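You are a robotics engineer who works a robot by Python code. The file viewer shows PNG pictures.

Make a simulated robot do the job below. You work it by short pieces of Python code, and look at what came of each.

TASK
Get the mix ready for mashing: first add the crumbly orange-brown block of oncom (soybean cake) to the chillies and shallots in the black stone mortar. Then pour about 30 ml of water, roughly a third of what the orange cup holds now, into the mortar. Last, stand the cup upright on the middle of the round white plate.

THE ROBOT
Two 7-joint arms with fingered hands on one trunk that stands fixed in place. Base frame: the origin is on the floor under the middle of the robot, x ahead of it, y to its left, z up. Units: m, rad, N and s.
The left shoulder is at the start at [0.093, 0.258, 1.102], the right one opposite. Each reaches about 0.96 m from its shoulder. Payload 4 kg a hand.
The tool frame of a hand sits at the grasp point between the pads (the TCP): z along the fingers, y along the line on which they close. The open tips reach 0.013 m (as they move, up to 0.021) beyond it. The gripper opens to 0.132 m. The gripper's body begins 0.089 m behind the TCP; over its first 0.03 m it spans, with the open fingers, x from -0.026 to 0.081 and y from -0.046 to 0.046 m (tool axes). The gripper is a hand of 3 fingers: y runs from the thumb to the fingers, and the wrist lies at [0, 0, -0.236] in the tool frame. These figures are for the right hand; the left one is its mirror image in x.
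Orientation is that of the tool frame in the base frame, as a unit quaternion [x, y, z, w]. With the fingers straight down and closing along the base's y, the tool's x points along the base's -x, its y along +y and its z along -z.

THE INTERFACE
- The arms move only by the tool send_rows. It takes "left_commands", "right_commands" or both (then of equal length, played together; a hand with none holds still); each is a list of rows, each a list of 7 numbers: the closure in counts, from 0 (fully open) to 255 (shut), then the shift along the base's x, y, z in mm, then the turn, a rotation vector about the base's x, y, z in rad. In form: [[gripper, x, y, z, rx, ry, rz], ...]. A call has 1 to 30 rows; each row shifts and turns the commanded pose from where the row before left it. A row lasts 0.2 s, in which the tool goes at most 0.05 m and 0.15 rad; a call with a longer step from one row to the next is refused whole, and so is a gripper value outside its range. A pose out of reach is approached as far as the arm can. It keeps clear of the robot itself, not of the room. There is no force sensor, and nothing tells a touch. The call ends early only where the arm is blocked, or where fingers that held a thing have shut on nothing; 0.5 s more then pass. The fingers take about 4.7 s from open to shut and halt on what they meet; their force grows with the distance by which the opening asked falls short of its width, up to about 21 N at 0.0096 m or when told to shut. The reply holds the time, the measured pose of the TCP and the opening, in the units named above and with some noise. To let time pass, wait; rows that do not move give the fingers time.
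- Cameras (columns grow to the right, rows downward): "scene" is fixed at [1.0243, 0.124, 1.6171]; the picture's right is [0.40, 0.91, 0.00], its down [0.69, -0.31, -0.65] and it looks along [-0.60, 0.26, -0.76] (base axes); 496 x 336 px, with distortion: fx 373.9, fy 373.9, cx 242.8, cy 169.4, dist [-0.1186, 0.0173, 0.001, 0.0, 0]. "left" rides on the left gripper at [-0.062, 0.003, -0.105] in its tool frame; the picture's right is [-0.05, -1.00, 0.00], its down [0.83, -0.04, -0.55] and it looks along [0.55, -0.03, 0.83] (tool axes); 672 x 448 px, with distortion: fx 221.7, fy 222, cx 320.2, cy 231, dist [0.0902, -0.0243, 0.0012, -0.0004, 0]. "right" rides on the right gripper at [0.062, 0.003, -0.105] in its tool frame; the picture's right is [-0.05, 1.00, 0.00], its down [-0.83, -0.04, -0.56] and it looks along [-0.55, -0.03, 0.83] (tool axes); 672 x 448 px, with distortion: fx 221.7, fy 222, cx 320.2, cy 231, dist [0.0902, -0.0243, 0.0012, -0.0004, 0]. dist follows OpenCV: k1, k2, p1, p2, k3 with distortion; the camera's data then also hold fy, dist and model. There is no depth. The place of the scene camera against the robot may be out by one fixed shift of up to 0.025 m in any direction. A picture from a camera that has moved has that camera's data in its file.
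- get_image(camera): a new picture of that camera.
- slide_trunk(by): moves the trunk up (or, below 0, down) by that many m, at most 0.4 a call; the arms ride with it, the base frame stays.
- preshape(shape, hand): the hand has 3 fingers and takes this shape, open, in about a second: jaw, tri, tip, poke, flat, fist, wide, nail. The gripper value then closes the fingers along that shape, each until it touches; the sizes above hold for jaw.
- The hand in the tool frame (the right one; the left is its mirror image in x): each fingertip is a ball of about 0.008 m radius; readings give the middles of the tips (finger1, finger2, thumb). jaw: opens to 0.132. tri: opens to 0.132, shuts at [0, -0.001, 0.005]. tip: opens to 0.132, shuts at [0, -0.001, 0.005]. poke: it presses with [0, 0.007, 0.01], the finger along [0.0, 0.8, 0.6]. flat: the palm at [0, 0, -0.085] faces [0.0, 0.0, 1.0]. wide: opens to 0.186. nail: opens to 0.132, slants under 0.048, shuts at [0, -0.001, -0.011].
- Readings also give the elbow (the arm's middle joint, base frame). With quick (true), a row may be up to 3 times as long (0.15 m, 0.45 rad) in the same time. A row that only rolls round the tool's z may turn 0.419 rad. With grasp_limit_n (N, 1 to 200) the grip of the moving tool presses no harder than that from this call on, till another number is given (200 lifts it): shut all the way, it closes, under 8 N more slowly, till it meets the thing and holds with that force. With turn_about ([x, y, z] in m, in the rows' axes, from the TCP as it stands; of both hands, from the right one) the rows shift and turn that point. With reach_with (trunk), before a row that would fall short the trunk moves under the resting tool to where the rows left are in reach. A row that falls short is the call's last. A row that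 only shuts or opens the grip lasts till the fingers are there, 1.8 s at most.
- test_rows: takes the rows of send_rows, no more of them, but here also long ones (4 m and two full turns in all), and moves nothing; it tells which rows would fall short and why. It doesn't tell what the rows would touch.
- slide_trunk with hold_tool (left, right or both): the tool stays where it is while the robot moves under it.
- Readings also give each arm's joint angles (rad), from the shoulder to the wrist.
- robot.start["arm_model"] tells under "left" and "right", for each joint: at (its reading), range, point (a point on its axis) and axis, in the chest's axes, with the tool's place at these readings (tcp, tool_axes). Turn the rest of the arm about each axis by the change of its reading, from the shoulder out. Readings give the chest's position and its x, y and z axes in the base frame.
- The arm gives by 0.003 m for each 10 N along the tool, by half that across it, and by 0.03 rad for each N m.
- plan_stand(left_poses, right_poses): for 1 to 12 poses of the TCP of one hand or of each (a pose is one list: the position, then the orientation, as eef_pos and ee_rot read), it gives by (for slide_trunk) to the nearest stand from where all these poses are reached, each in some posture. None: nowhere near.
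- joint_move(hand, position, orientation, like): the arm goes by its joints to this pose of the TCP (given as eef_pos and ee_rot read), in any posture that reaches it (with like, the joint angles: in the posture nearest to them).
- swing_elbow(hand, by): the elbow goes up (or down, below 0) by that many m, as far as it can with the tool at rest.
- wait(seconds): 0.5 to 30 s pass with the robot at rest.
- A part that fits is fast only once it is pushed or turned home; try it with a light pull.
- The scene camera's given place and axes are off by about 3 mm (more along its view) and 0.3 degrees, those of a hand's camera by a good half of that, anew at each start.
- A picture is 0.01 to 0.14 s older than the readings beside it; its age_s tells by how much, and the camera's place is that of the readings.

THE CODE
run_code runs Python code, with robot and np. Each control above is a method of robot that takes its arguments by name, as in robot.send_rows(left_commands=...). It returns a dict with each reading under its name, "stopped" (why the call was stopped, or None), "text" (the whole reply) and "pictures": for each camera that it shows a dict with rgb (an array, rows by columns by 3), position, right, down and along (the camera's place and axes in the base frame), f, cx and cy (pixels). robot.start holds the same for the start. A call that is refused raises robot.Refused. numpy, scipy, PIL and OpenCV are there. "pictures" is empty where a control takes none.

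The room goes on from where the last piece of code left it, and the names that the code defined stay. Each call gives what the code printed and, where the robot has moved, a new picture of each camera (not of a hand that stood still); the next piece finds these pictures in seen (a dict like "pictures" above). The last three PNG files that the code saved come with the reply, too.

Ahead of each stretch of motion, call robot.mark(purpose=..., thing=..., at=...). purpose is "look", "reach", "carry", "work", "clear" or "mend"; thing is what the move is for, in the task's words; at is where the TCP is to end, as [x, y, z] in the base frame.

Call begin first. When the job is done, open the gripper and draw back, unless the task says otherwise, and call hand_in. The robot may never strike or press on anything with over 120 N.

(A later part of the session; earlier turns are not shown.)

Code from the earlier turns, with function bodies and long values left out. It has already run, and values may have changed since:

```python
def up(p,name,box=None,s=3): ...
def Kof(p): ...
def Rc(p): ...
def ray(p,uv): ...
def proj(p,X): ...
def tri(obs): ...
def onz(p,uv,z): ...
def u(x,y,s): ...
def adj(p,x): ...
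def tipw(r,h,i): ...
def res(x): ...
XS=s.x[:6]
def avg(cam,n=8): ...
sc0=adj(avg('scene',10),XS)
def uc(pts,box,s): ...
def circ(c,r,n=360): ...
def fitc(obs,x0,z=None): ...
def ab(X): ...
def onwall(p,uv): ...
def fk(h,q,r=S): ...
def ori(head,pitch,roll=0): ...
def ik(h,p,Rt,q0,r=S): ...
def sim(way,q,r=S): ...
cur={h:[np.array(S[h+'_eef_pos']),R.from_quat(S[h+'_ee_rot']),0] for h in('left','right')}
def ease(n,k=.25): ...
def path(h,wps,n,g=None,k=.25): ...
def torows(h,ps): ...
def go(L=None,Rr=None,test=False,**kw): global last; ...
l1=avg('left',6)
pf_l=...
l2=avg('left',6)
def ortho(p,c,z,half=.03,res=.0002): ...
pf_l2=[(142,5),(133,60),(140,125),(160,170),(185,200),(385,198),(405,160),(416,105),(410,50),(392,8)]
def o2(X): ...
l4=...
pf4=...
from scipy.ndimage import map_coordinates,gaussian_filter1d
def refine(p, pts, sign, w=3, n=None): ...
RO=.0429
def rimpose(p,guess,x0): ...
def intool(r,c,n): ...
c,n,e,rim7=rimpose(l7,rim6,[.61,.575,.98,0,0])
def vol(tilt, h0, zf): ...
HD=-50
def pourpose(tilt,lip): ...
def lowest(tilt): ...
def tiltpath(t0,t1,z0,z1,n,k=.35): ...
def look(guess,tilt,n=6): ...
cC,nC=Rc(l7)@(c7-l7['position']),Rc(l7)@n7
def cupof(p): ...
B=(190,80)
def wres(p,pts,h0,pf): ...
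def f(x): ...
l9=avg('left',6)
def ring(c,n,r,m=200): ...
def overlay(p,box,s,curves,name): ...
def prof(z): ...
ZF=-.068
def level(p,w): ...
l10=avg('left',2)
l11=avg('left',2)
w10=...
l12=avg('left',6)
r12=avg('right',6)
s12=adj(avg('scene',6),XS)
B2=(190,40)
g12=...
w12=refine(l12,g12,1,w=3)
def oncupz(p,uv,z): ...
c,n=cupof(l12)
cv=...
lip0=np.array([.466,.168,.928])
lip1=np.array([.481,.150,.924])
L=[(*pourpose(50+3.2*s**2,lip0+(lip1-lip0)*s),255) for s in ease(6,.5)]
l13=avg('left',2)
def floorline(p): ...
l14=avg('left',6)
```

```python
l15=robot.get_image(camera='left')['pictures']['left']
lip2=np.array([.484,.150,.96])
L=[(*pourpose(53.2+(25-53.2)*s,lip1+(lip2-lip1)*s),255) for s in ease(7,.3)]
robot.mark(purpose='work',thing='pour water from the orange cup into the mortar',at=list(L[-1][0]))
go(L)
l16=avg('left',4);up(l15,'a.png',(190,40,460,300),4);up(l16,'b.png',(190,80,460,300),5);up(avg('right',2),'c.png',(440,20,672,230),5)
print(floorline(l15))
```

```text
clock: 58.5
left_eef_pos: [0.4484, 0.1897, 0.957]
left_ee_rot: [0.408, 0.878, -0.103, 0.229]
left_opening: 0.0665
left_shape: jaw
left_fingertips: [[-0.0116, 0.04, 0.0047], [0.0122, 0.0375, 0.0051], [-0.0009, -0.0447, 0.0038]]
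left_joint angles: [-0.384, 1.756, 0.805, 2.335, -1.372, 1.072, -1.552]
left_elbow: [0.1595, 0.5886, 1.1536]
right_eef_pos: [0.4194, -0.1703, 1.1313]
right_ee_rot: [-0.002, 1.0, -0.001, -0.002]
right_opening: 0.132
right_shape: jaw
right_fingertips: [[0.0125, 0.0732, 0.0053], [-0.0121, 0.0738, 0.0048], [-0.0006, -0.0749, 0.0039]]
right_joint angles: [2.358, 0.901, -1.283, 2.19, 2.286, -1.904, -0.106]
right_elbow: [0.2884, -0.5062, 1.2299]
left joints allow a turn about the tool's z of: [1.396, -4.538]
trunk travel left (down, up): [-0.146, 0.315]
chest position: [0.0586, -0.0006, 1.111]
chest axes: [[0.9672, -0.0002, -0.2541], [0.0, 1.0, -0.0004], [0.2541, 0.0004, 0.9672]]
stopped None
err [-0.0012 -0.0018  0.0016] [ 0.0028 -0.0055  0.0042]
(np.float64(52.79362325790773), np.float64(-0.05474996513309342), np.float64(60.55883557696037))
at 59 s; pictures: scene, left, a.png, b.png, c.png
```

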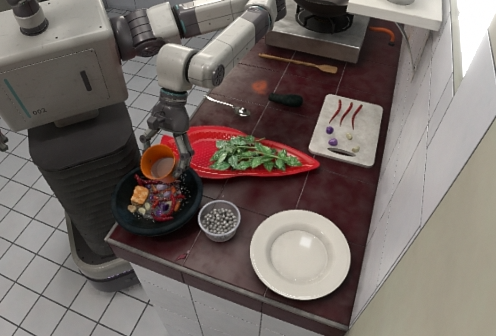

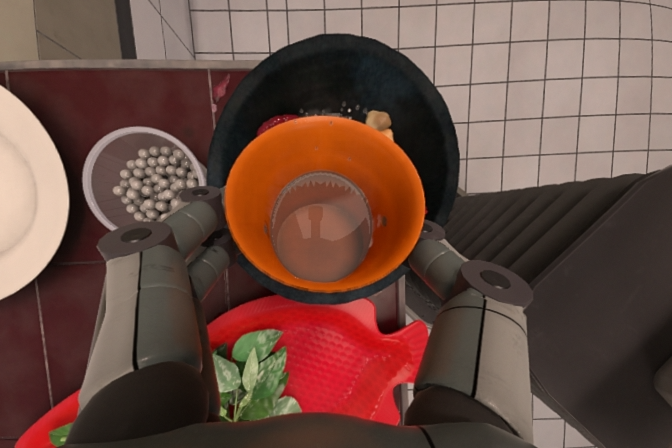

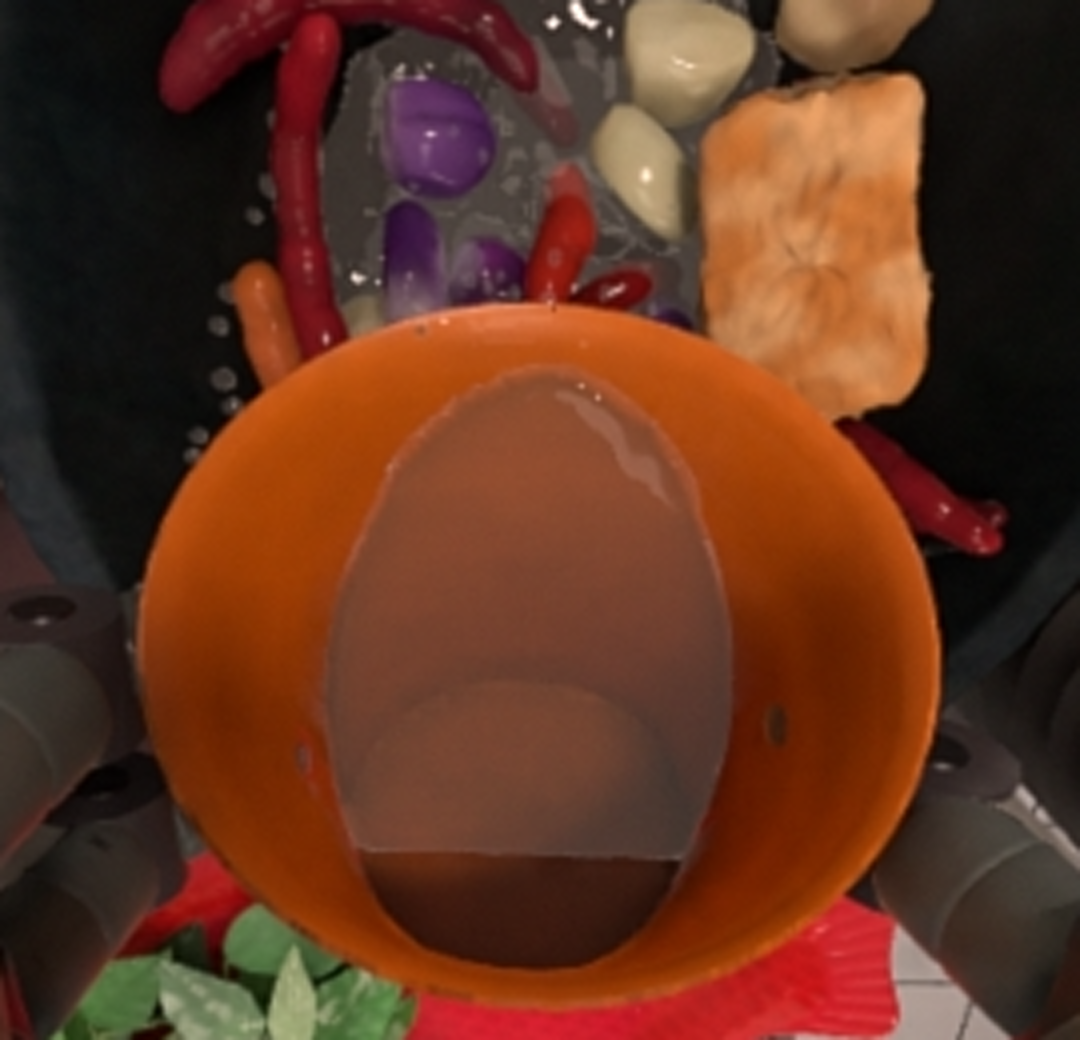

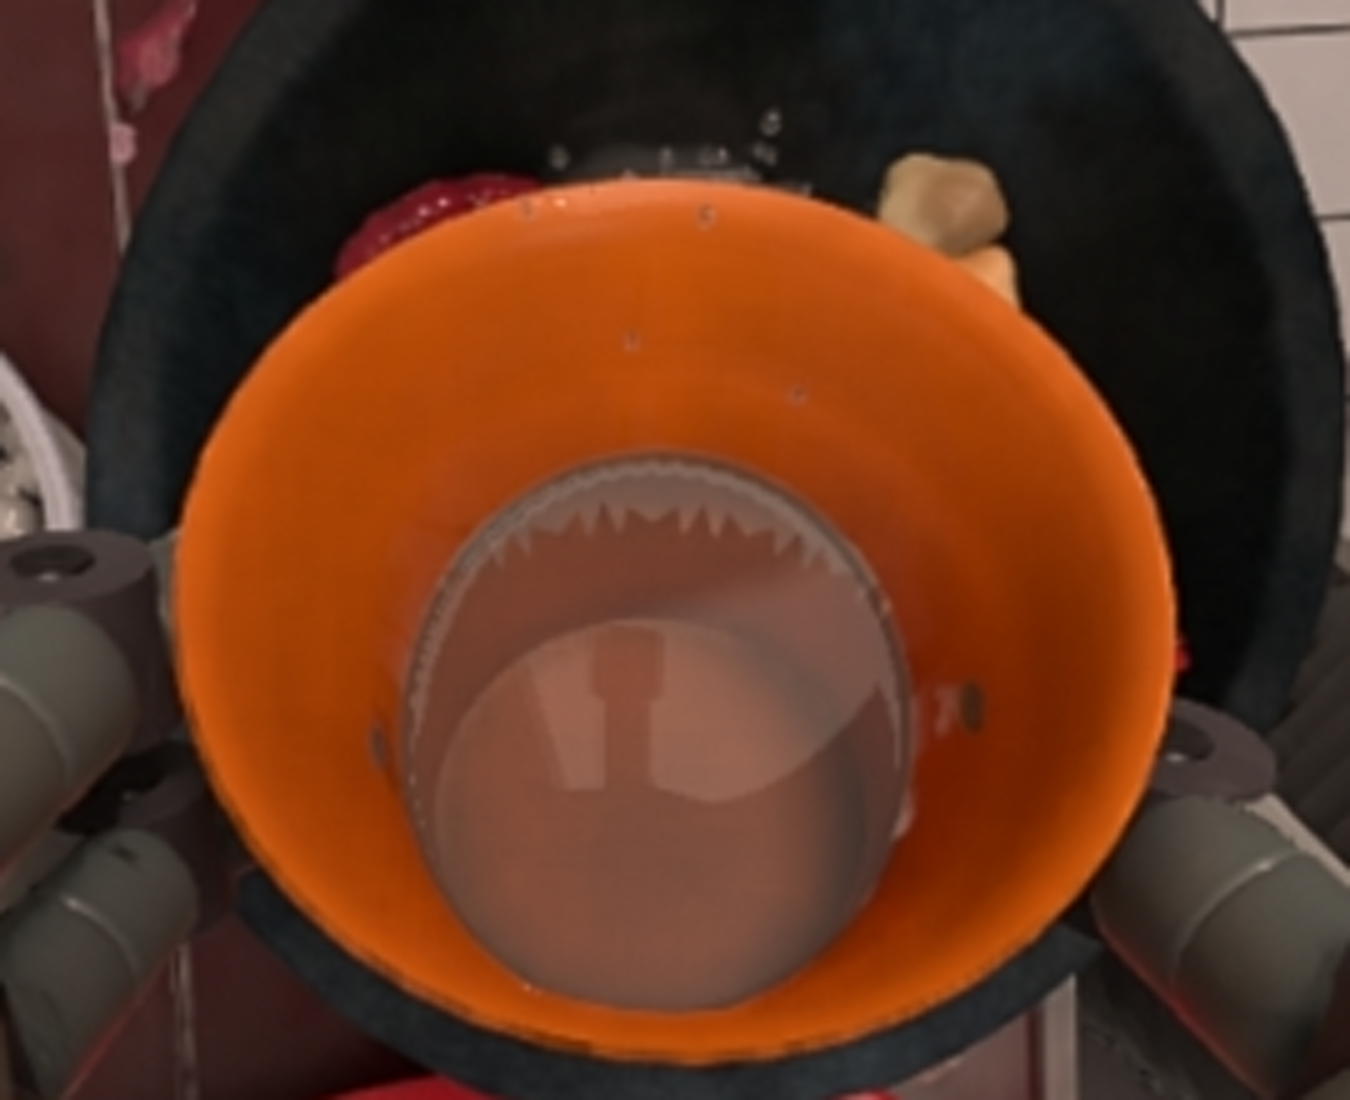

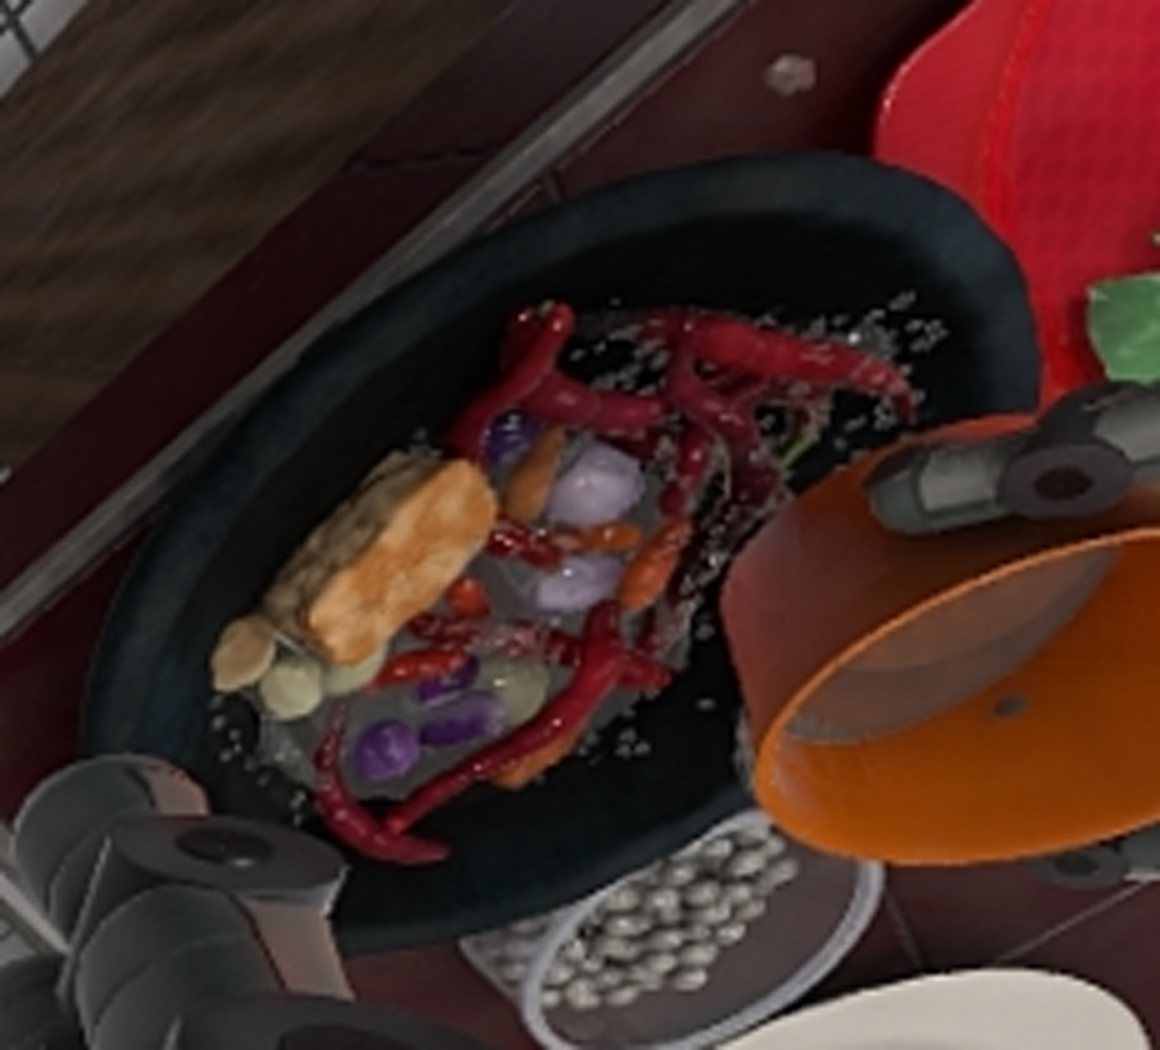

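```python
l17=avg('left',6)
c17,n17,e,rim17=rimpose(l17,rim7,np.r_[cupof(l17)[0],np.radians(25)*np.array([-np.sin(np.radians(HD)),np.cos(np.radians(HD))])])
cC0,nC0=cC,nC
cC,nC=Rc(l17)@(c17-l17['position']),Rc(l17)@n17;print(e,cC,nC,cC0,nC0,np.degrees(np.arccos(nC@nC0/np.linalg.norm(nC)/np.linalg.norm(nC0))))
w17=refine(l17,uc([(660,448),(520,495),(425,620),(402,750),(440,890),(530,985),(660,1012),(800,965),(885,860),(914,720),(880,585),(790,490)],B,5),1)
print('now',np.array(level(l17,w17)))
w15=refine(l15,uc([(535,366),(440,405),(370,500),(328,660),(340,800),(360,855),(685,860),(722,750),(732,640),(700,500),(630,400)],B2,4),1)
print('end of pour',np.array(level(l15,w15)),floorline(l15))
print(intool(last,c17,n17))
up(l17,'a.png',(190,80,460,300),4)
print('floor',fitc([(l1,pf_l),(l2,pf_l2),(l4,pf4)],[.72,.41,.06,.825]))
```

```text
9.503684430346563e-05 [ 0.0024 -0.0176  0.0974] [ 0.0371 -0.3604 -0.932 ] [ 0.002  -0.0172  0.0976] [ 0.0397 -0.346  -0.9374] 0.8944732210796004
now [25.9978 -0.0491 61.9849  0.3551]
end of pour [53.6699 -0.0565 57.2213  0.3396] (np.float64(53.66988940769536), np.float64(-0.055027838591555134), np.float64(61.1069270525335))
(array([-0.0227,  0.0001, -0.016 ]), array([-0.8198,  0.0045, -0.5726]))
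floor (array([0.7226, 0.416 , 0.0668, 0.8261]), np.float64(0.001043334722029445))
at 61 s; pictures: a.png
```

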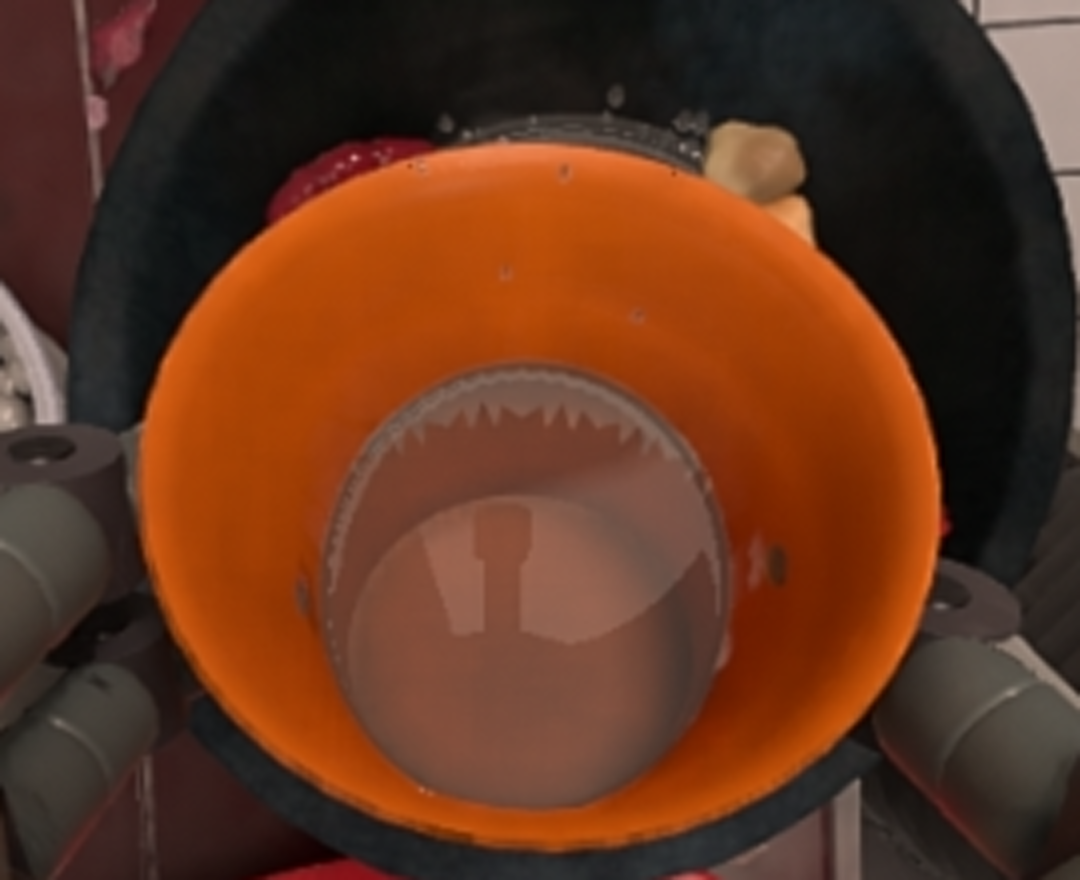

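```python
Qp=ori(-5,35);pp=np.array([.7215,.4165,.895])
L=path('left',[([.53,.26,.97],ori(-36,41)),([.68,.385,.945],ori(-9,35)),(pp,Qp)],17)
t=go(L,test=True)
if 'short' not in t:
    robot.mark(purpose='carry',thing='orange cup',at=list(pp))
    go(L)
    l18=avg('left',6);up(l18,'a.png',s=2)
    c18,n18,e,rim18=rimpose(l18,rim17,np.r_[cupof(l18)[0],0,0]);print(c18,n18,e)
```

```text
max step 32.398641046188686 0.10709929029682393
every row is in reach
left fingertips at the last pose, as now bent (base frame): [[0.734, 0.455, 0.905], [0.721, 0.454, 0.885], [0.719, 0.371, 0.896]]
clock: 65.3
left_eef_pos: [0.7196, 0.4165, 0.8985]
left_ee_rot: [0.039, 0.886, -0.02, 0.462]
left_opening: 0.0665
left_shape: jaw
left_fingertips: [[-0.0116, 0.04, 0.0047], [0.0122, 0.0375, 0.0051], [-0.0009, -0.0447, 0.0038]]
left_joint angles: [-0.625, 1.862, 0.677, 1.737, -1.967, 0.431, -0.913]
left_elbow: [0.1999, 0.5798, 1.1579]
right_eef_pos: [0.4196, -0.1701, 1.1308]
right_ee_rot: [-0.002, 1.0, -0.001, -0.002]
right_opening: 0.132
right_shape: jaw
right_fingertips: [[0.0125, 0.0732, 0.0053], [-0.0121, 0.0738, 0.0048], [-0.0006, -0.0749, 0.0039]]
right_joint angles: [2.381, 0.902, -1.3, 2.19, 2.295, -1.897, -0.11]
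right_elbow: [0.2889, -0.5066, 1.2324]
left joints allow a turn about the tool's z of: [3.491, -4.014]
trunk travel left (down, up): [-0.146, 0.315]
chest position: [0.0596, 0.0016, 1.1099]
chest axes: [[0.9666, -0.0002, -0.2563], [0.0, 1.0, -0.0009], [0.2563, 0.0009, 0.9666]]
stopped None
err [-0.0019  0.      0.0035] [ 0.0005 -0.0014 -0.0004]
[0.7216 0.4162 0.9232] [-0.0026  0.0051  1.    ] 0.0001040522208675658
at 65 s; pictures: scene, left, a.png
```

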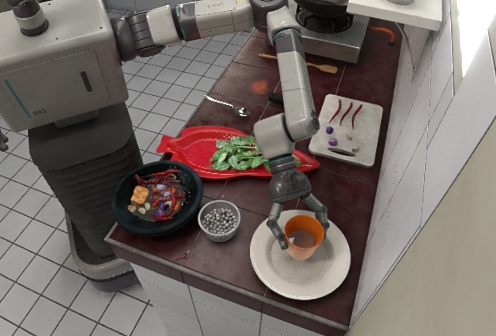

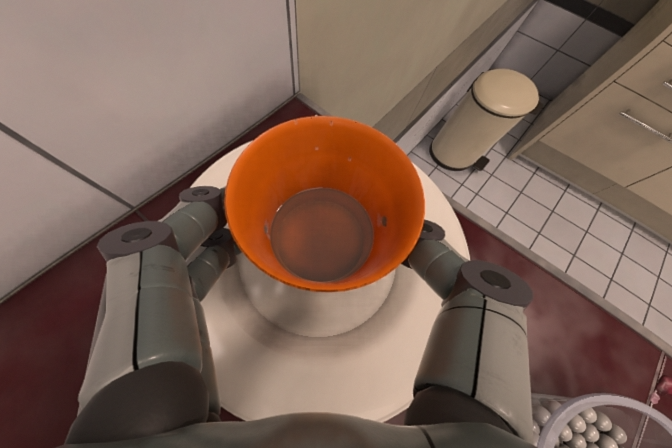

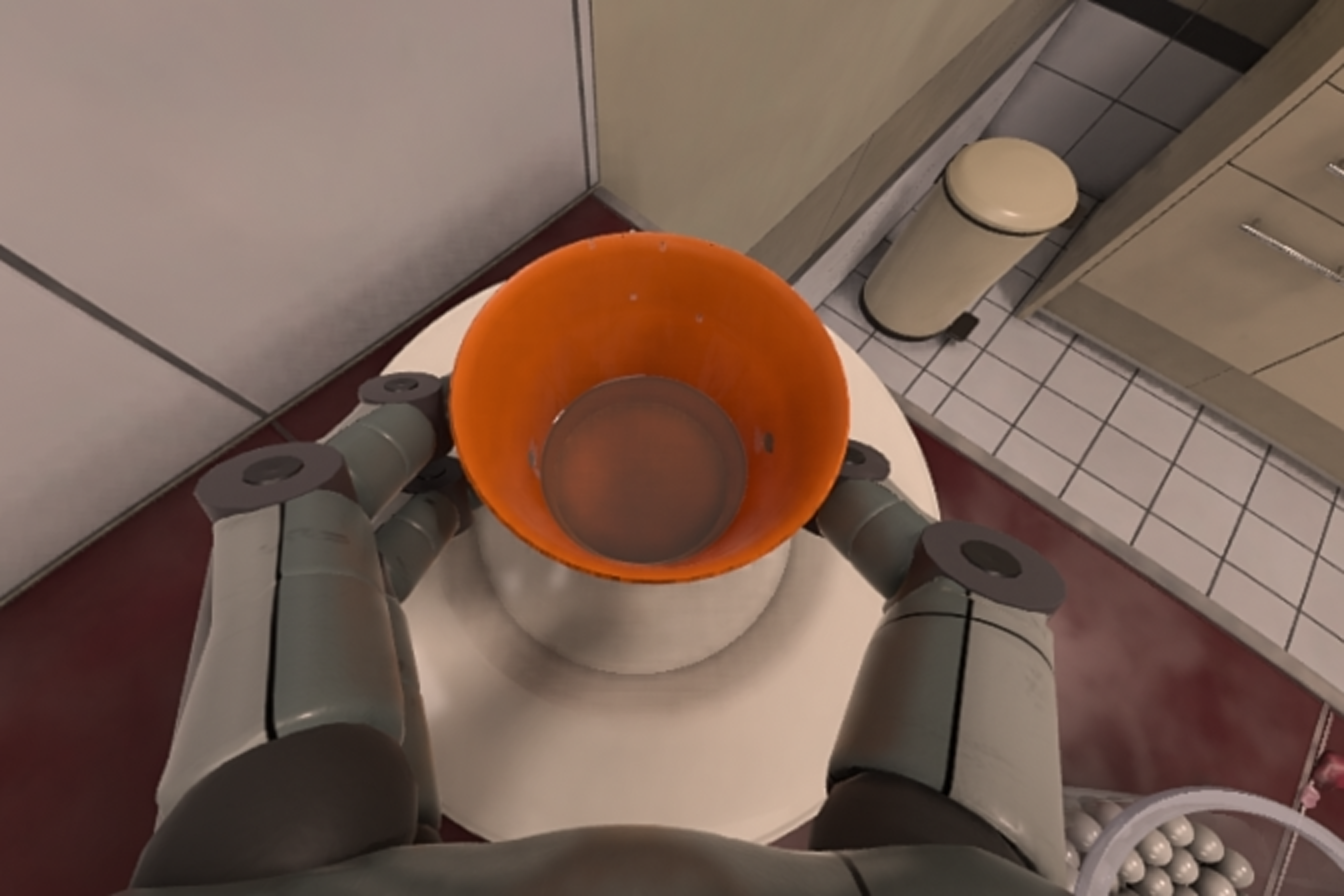

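```python
w18=refine(l18,uc([(642,375),(585,393),(548,435),(542,480),(570,537),(645,564),(715,538),(747,470),(730,415),(695,388)],(0,0),2),1)
print('upright now',np.array(level(l18,w18)),'(was 100.8 by the same fit)')
pd=np.array([.722,.4165,.863])
robot.mark(purpose='carry',thing='orange cup',at=list(pd))
p0=cur['left'][0]
go([(p0+(pd-p0)*s,Qp,255) for s in(.15,.42,.66,.82,.92,1)])
l19=avg('left',4);c19,n19,e,_=rimpose(l19,rim18,np.r_[cupof(l19)[0],0,0]);print(c19,n19,e,l19['position'],l18['position'])
up(avg('right',4),'a.png',(520,170,672,310),7)
```

```text
upright now [ 0.5544 -0.0487 61.8138  0.4714] (was 100.8 by the same fit)
clock: 66.8
left_eef_pos: [0.7218, 0.4154, 0.8685]
left_ee_rot: [0.038, 0.885, -0.019, 0.464]
left_opening: 0.0663
left_shape: jaw
left_fingertips: [[-0.0116, 0.04, 0.0047], [0.0122, 0.0375, 0.0051], [-0.0009, -0.0447, 0.0038]]
left_joint angles: [-0.698, 1.89, 0.686, 1.723, -2.08, 0.382, -0.794]
left_elbow: [0.2091, 0.574, 1.1552]
right_eef_pos: [0.4192, -0.1704, 1.131]
right_ee_rot: [-0.002, 1.0, -0.001, -0.002]
right_opening: 0.132
right_shape: jaw
right_fingertips: [[0.0125, 0.0732, 0.0053], [-0.0121, 0.0738, 0.0048], [-0.0006, -0.0749, 0.0039]]
right_joint angles: [2.381, 0.902, -1.3, 2.19, 2.295, -1.897, -0.112]
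right_elbow: [0.2889, -0.5066, 1.2324]
left joints allow a turn about the tool's z of: [3.491, -3.84]
trunk travel left (down, up): [-0.146, 0.315]
chest position: [0.0588, 0.0017, 1.1102]
chest axes: [[0.9668, -0.0001, -0.2556], [0.0, 1.0, -0.0006], [0.2556, 0.0006, 0.9668]]
stopped None
err [-0.0002 -0.0011  0.0055] [ 0.0011 -0.0059  0.0023]
[0.7224 0.4148 0.8957] [ 0.0008 -0.0008  1.    ] 8.596956625895581e-05 [0.6704 0.424  0.9797] [0.6697 0.4252 1.0076]
at 67 s; pictures: scene, left, a.png
```

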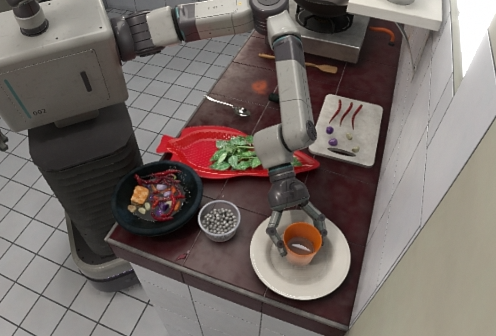

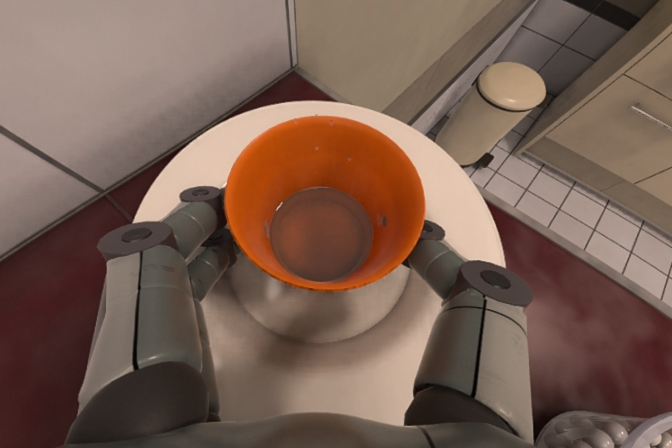

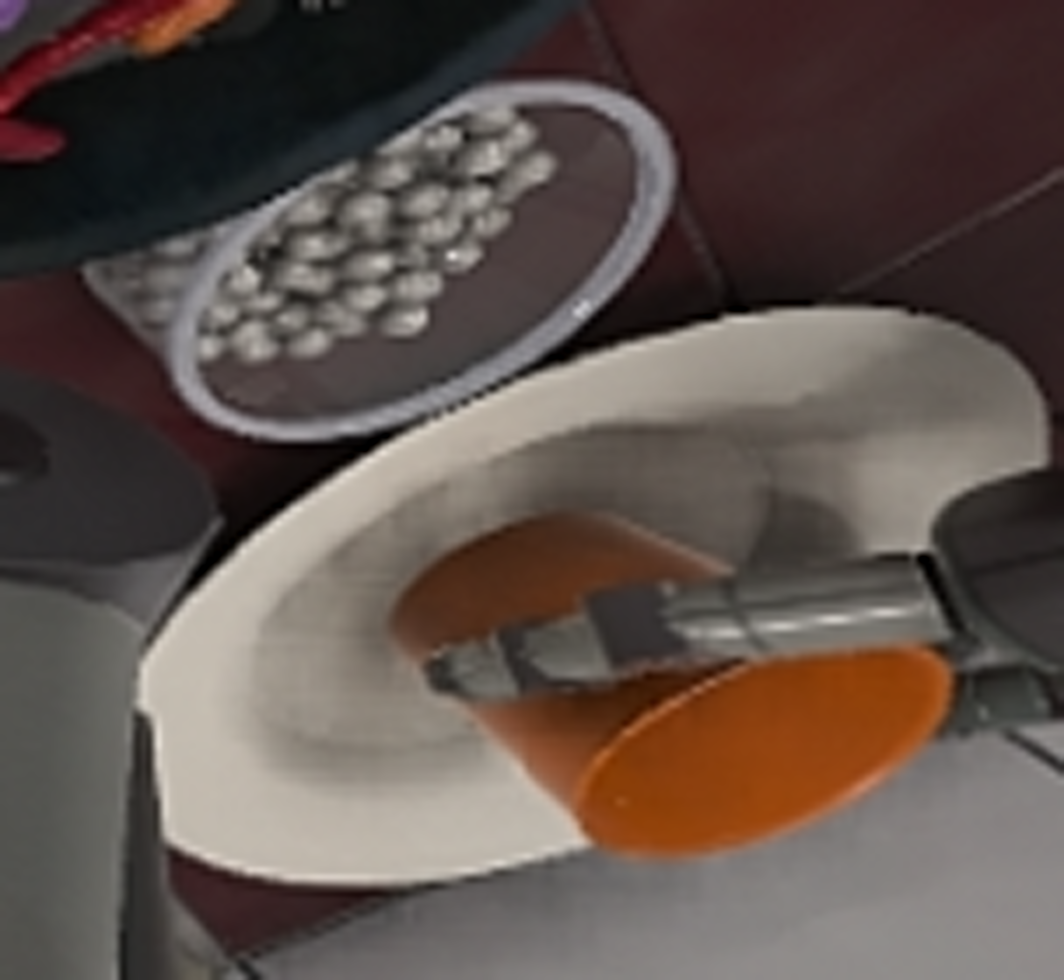

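```python
pe=np.array([.58,.43,1.02])
robot.mark(purpose='clear',thing='orange cup',at=list(pe))
go([(pd,Qp,45)])
if last['left_opening']>.1:
    go(path('left',[(pd-Qp.apply([0,0,.085]),Qp),(pe,ori(-5,42))],10,g=0,k=.35))
```

```text
clock: 68.5
left_eef_pos: [0.7193, 0.4169, 0.8658]
left_ee_rot: [0.038, 0.886, -0.02, 0.462]
left_opening: 0.1073
left_shape: jaw
left_fingertips: [[-0.012, 0.062, 0.0055], [0.0119, 0.0618, 0.0057], [0.0002, -0.0638, 0.0038]]
left_joint angles: [-0.7, 1.89, 0.684, 1.723, -2.08, 0.382, -0.792]
left_elbow: [0.2091, 0.574, 1.1552]
right_eef_pos: [0.4197, -0.1702, 1.1307]
right_ee_rot: [-0.002, 1.0, -0.001, -0.002]
right_opening: 0.132
right_shape: jaw
right_fingertips: [[0.0125, 0.0732, 0.0053], [-0.0121, 0.0738, 0.0048], [-0.0006, -0.0749, 0.0039]]
right_joint angles: [2.381, 0.902, -1.3, 2.19, 2.295, -1.897, -0.112]
right_elbow: [0.2889, -0.5066, 1.2324]
left joints allow a turn about the tool's z of: [3.491, -3.84]
trunk travel left (down, up): [-0.146, 0.315]
chest position: [0.0593, 0.0019, 1.11]
chest axes: [[0.9666, -0.0002, -0.2562], [0.0, 1.0, -0.0009], [0.2562, 0.0008, 0.9666]]
stopped None
err [-0.0027  0.0004  0.0028] [-0.0004 -0.0014  0.0014]
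clock: 70.9
left_eef_pos: [0.5785, 0.4289, 1.0223]
left_ee_rot: [0.04, 0.913, -0.017, 0.406]
left_opening: 0.1296
left_shape: jaw
left_fingertips: [[-0.0123, 0.074, 0.0048], [0.0121, 0.0739, 0.0042], [0.0, -0.0753, 0.0041]]
left_joint angles: [-0.377, 1.37, 0.995, 2.073, -1.768, 1.147, -1.295]
left_elbow: [0.0846, 0.5976, 1.0585]
right_eef_pos: [0.4196, -0.17, 1.1307]
right_ee_rot: [-0.002, 1.0, -0.001, -0.002]
right_opening: 0.132
right_shape: jaw
right_fingertips: [[0.0125, 0.0732, 0.0053], [-0.0121, 0.0738, 0.0048], [-0.0006, -0.0749, 0.0039]]
right_joint angles: [2.381, 0.902, -1.3, 2.189, 2.293, -1.899, -0.112]
right_elbow: [0.2874, -0.5058, 1.2308]
left joints allow a turn about the tool's z of: [1.571, -4.189]
trunk travel left (down, up): [-0.146, 0.315]
chest position: [0.0587, 0.0021, 1.1097]
chest axes: [[0.9667, -0.0002, -0.2559], [0.0, 1.0, -0.001], [0.2559, 0.0009, 0.9667]]
stopped None
err [-0.0015 -0.0011  0.0023] [0.0015 0.0008 0.0003]
at 71 s; pictures: scene, left
```

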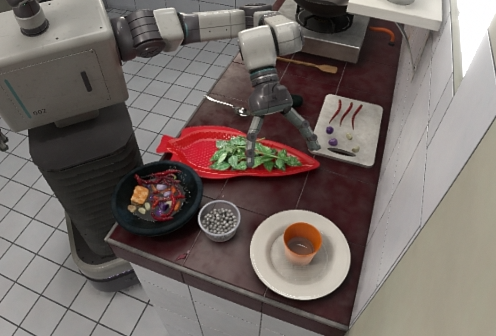

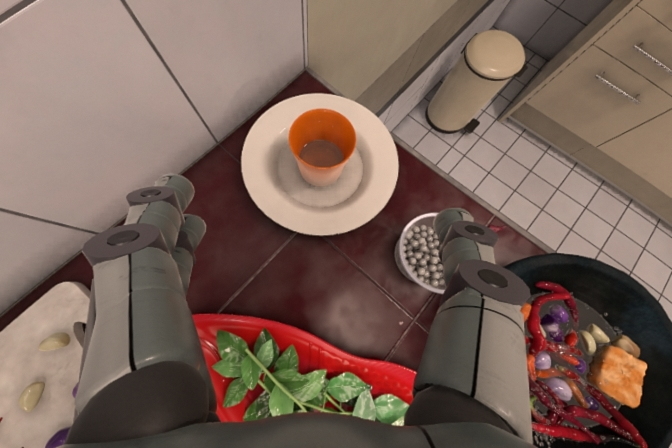

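```python
sf=avg('scene',8);up(sf,'a.png',(90,110,400,320),4)
d=np.abs(sf['rgb'].astype(int)-sc0['rgb'].astype(int));up(np.clip(d*4,0,255).astype(np.uint8),'b.png',(90,40,420,320),4)
up(avg('right',6),'c.png',(420,10,672,300),4)
```

```text
at 71 s; pictures: a.png, b.png, c.png
```

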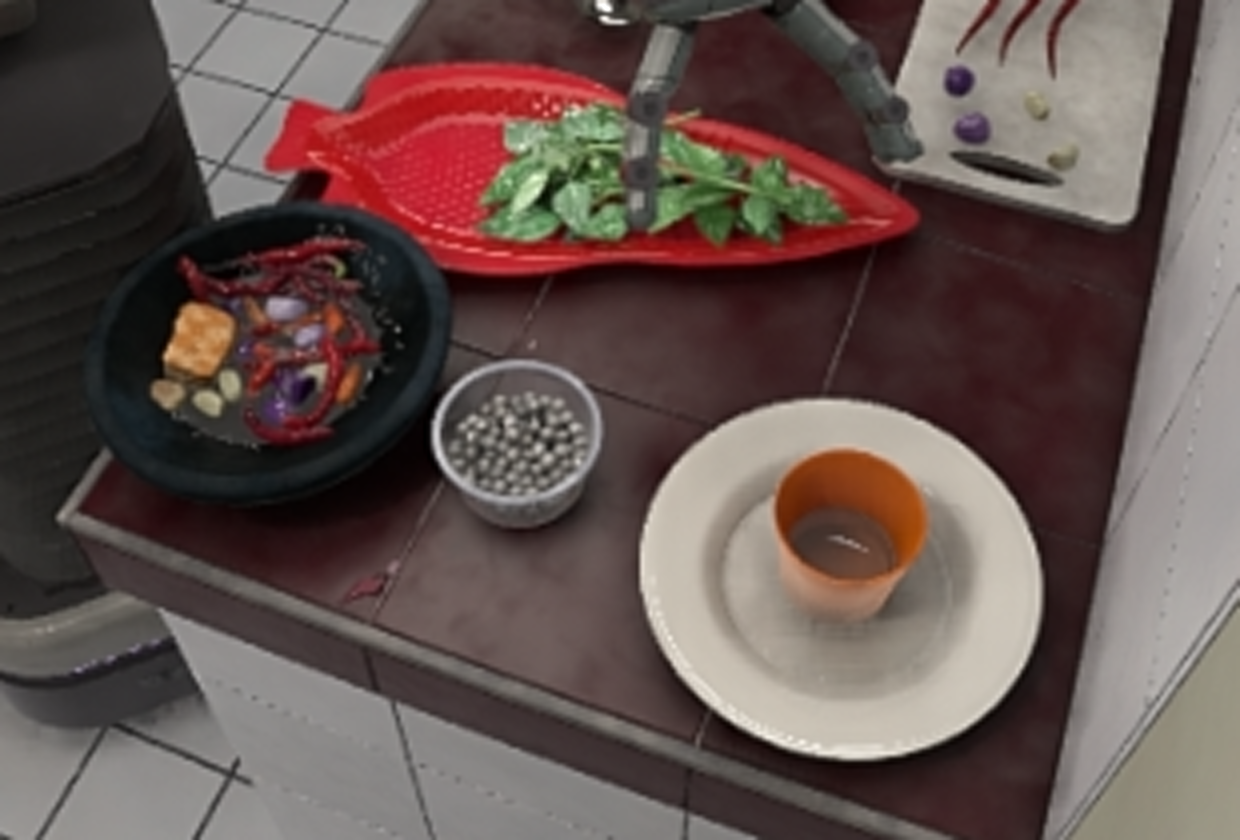

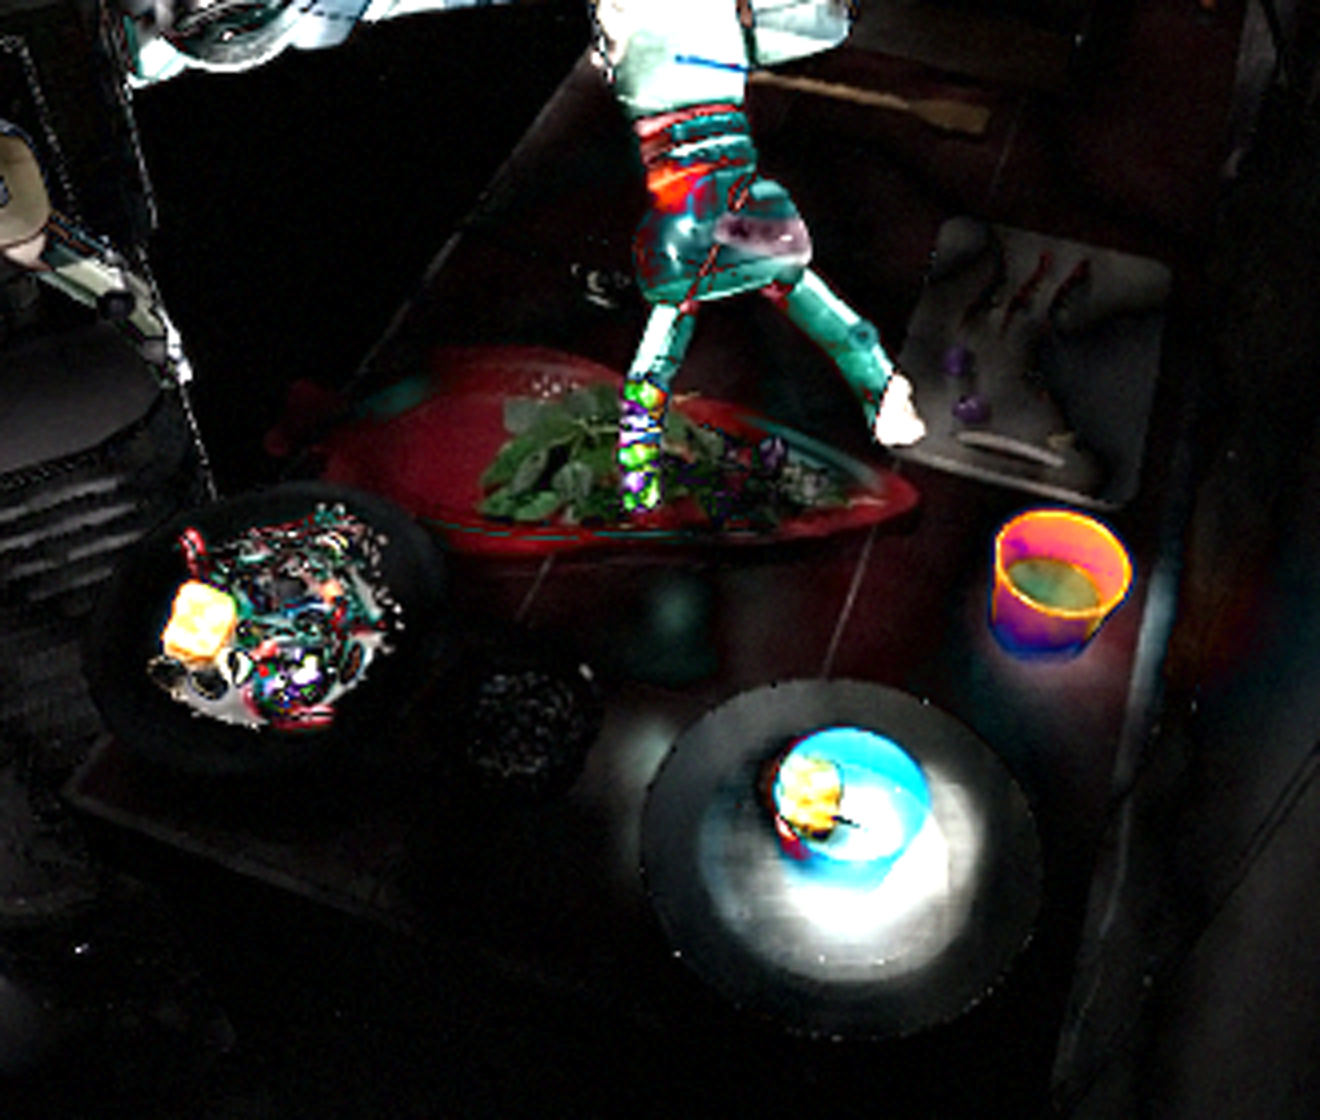

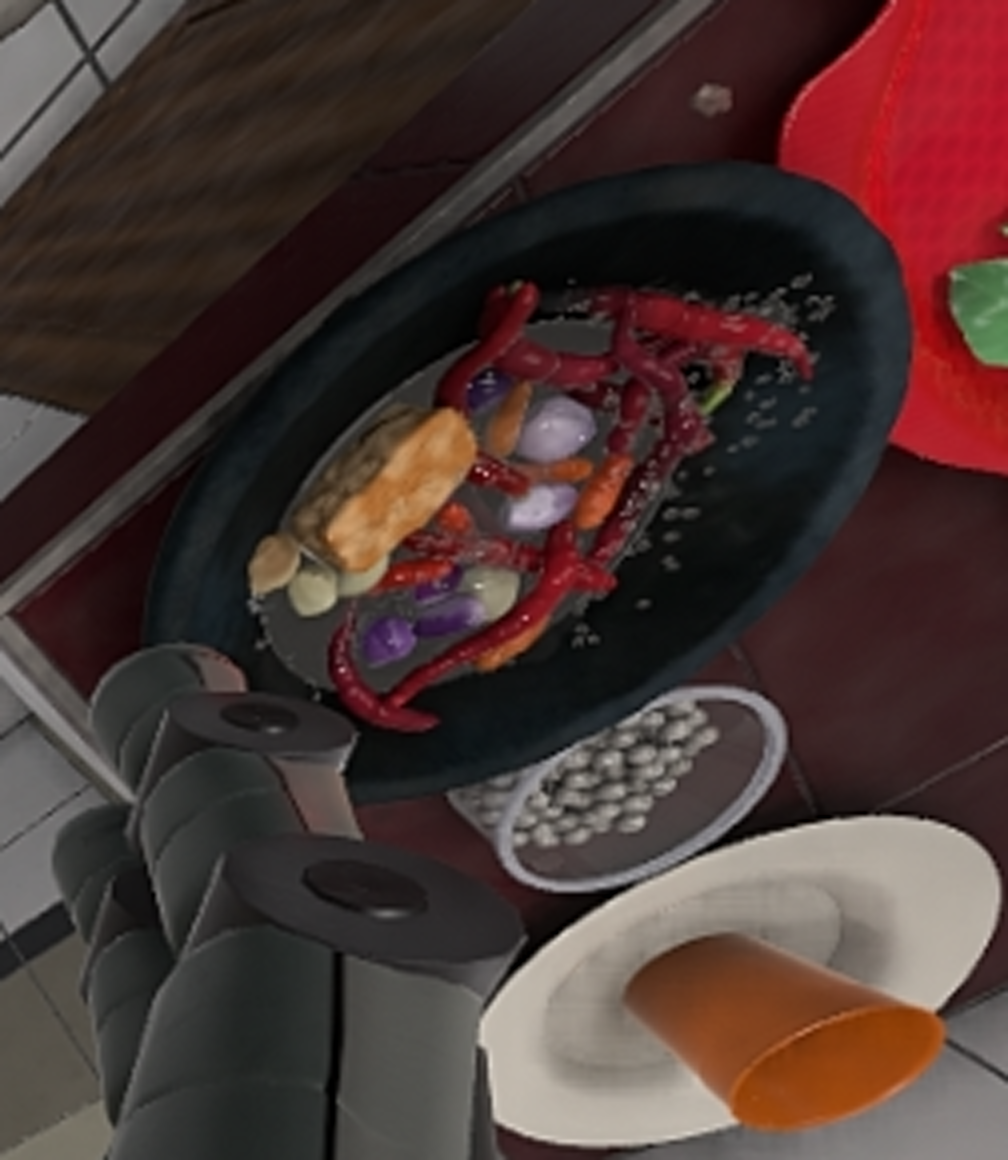

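Request:
hand_in()

```text
Handed in.
```

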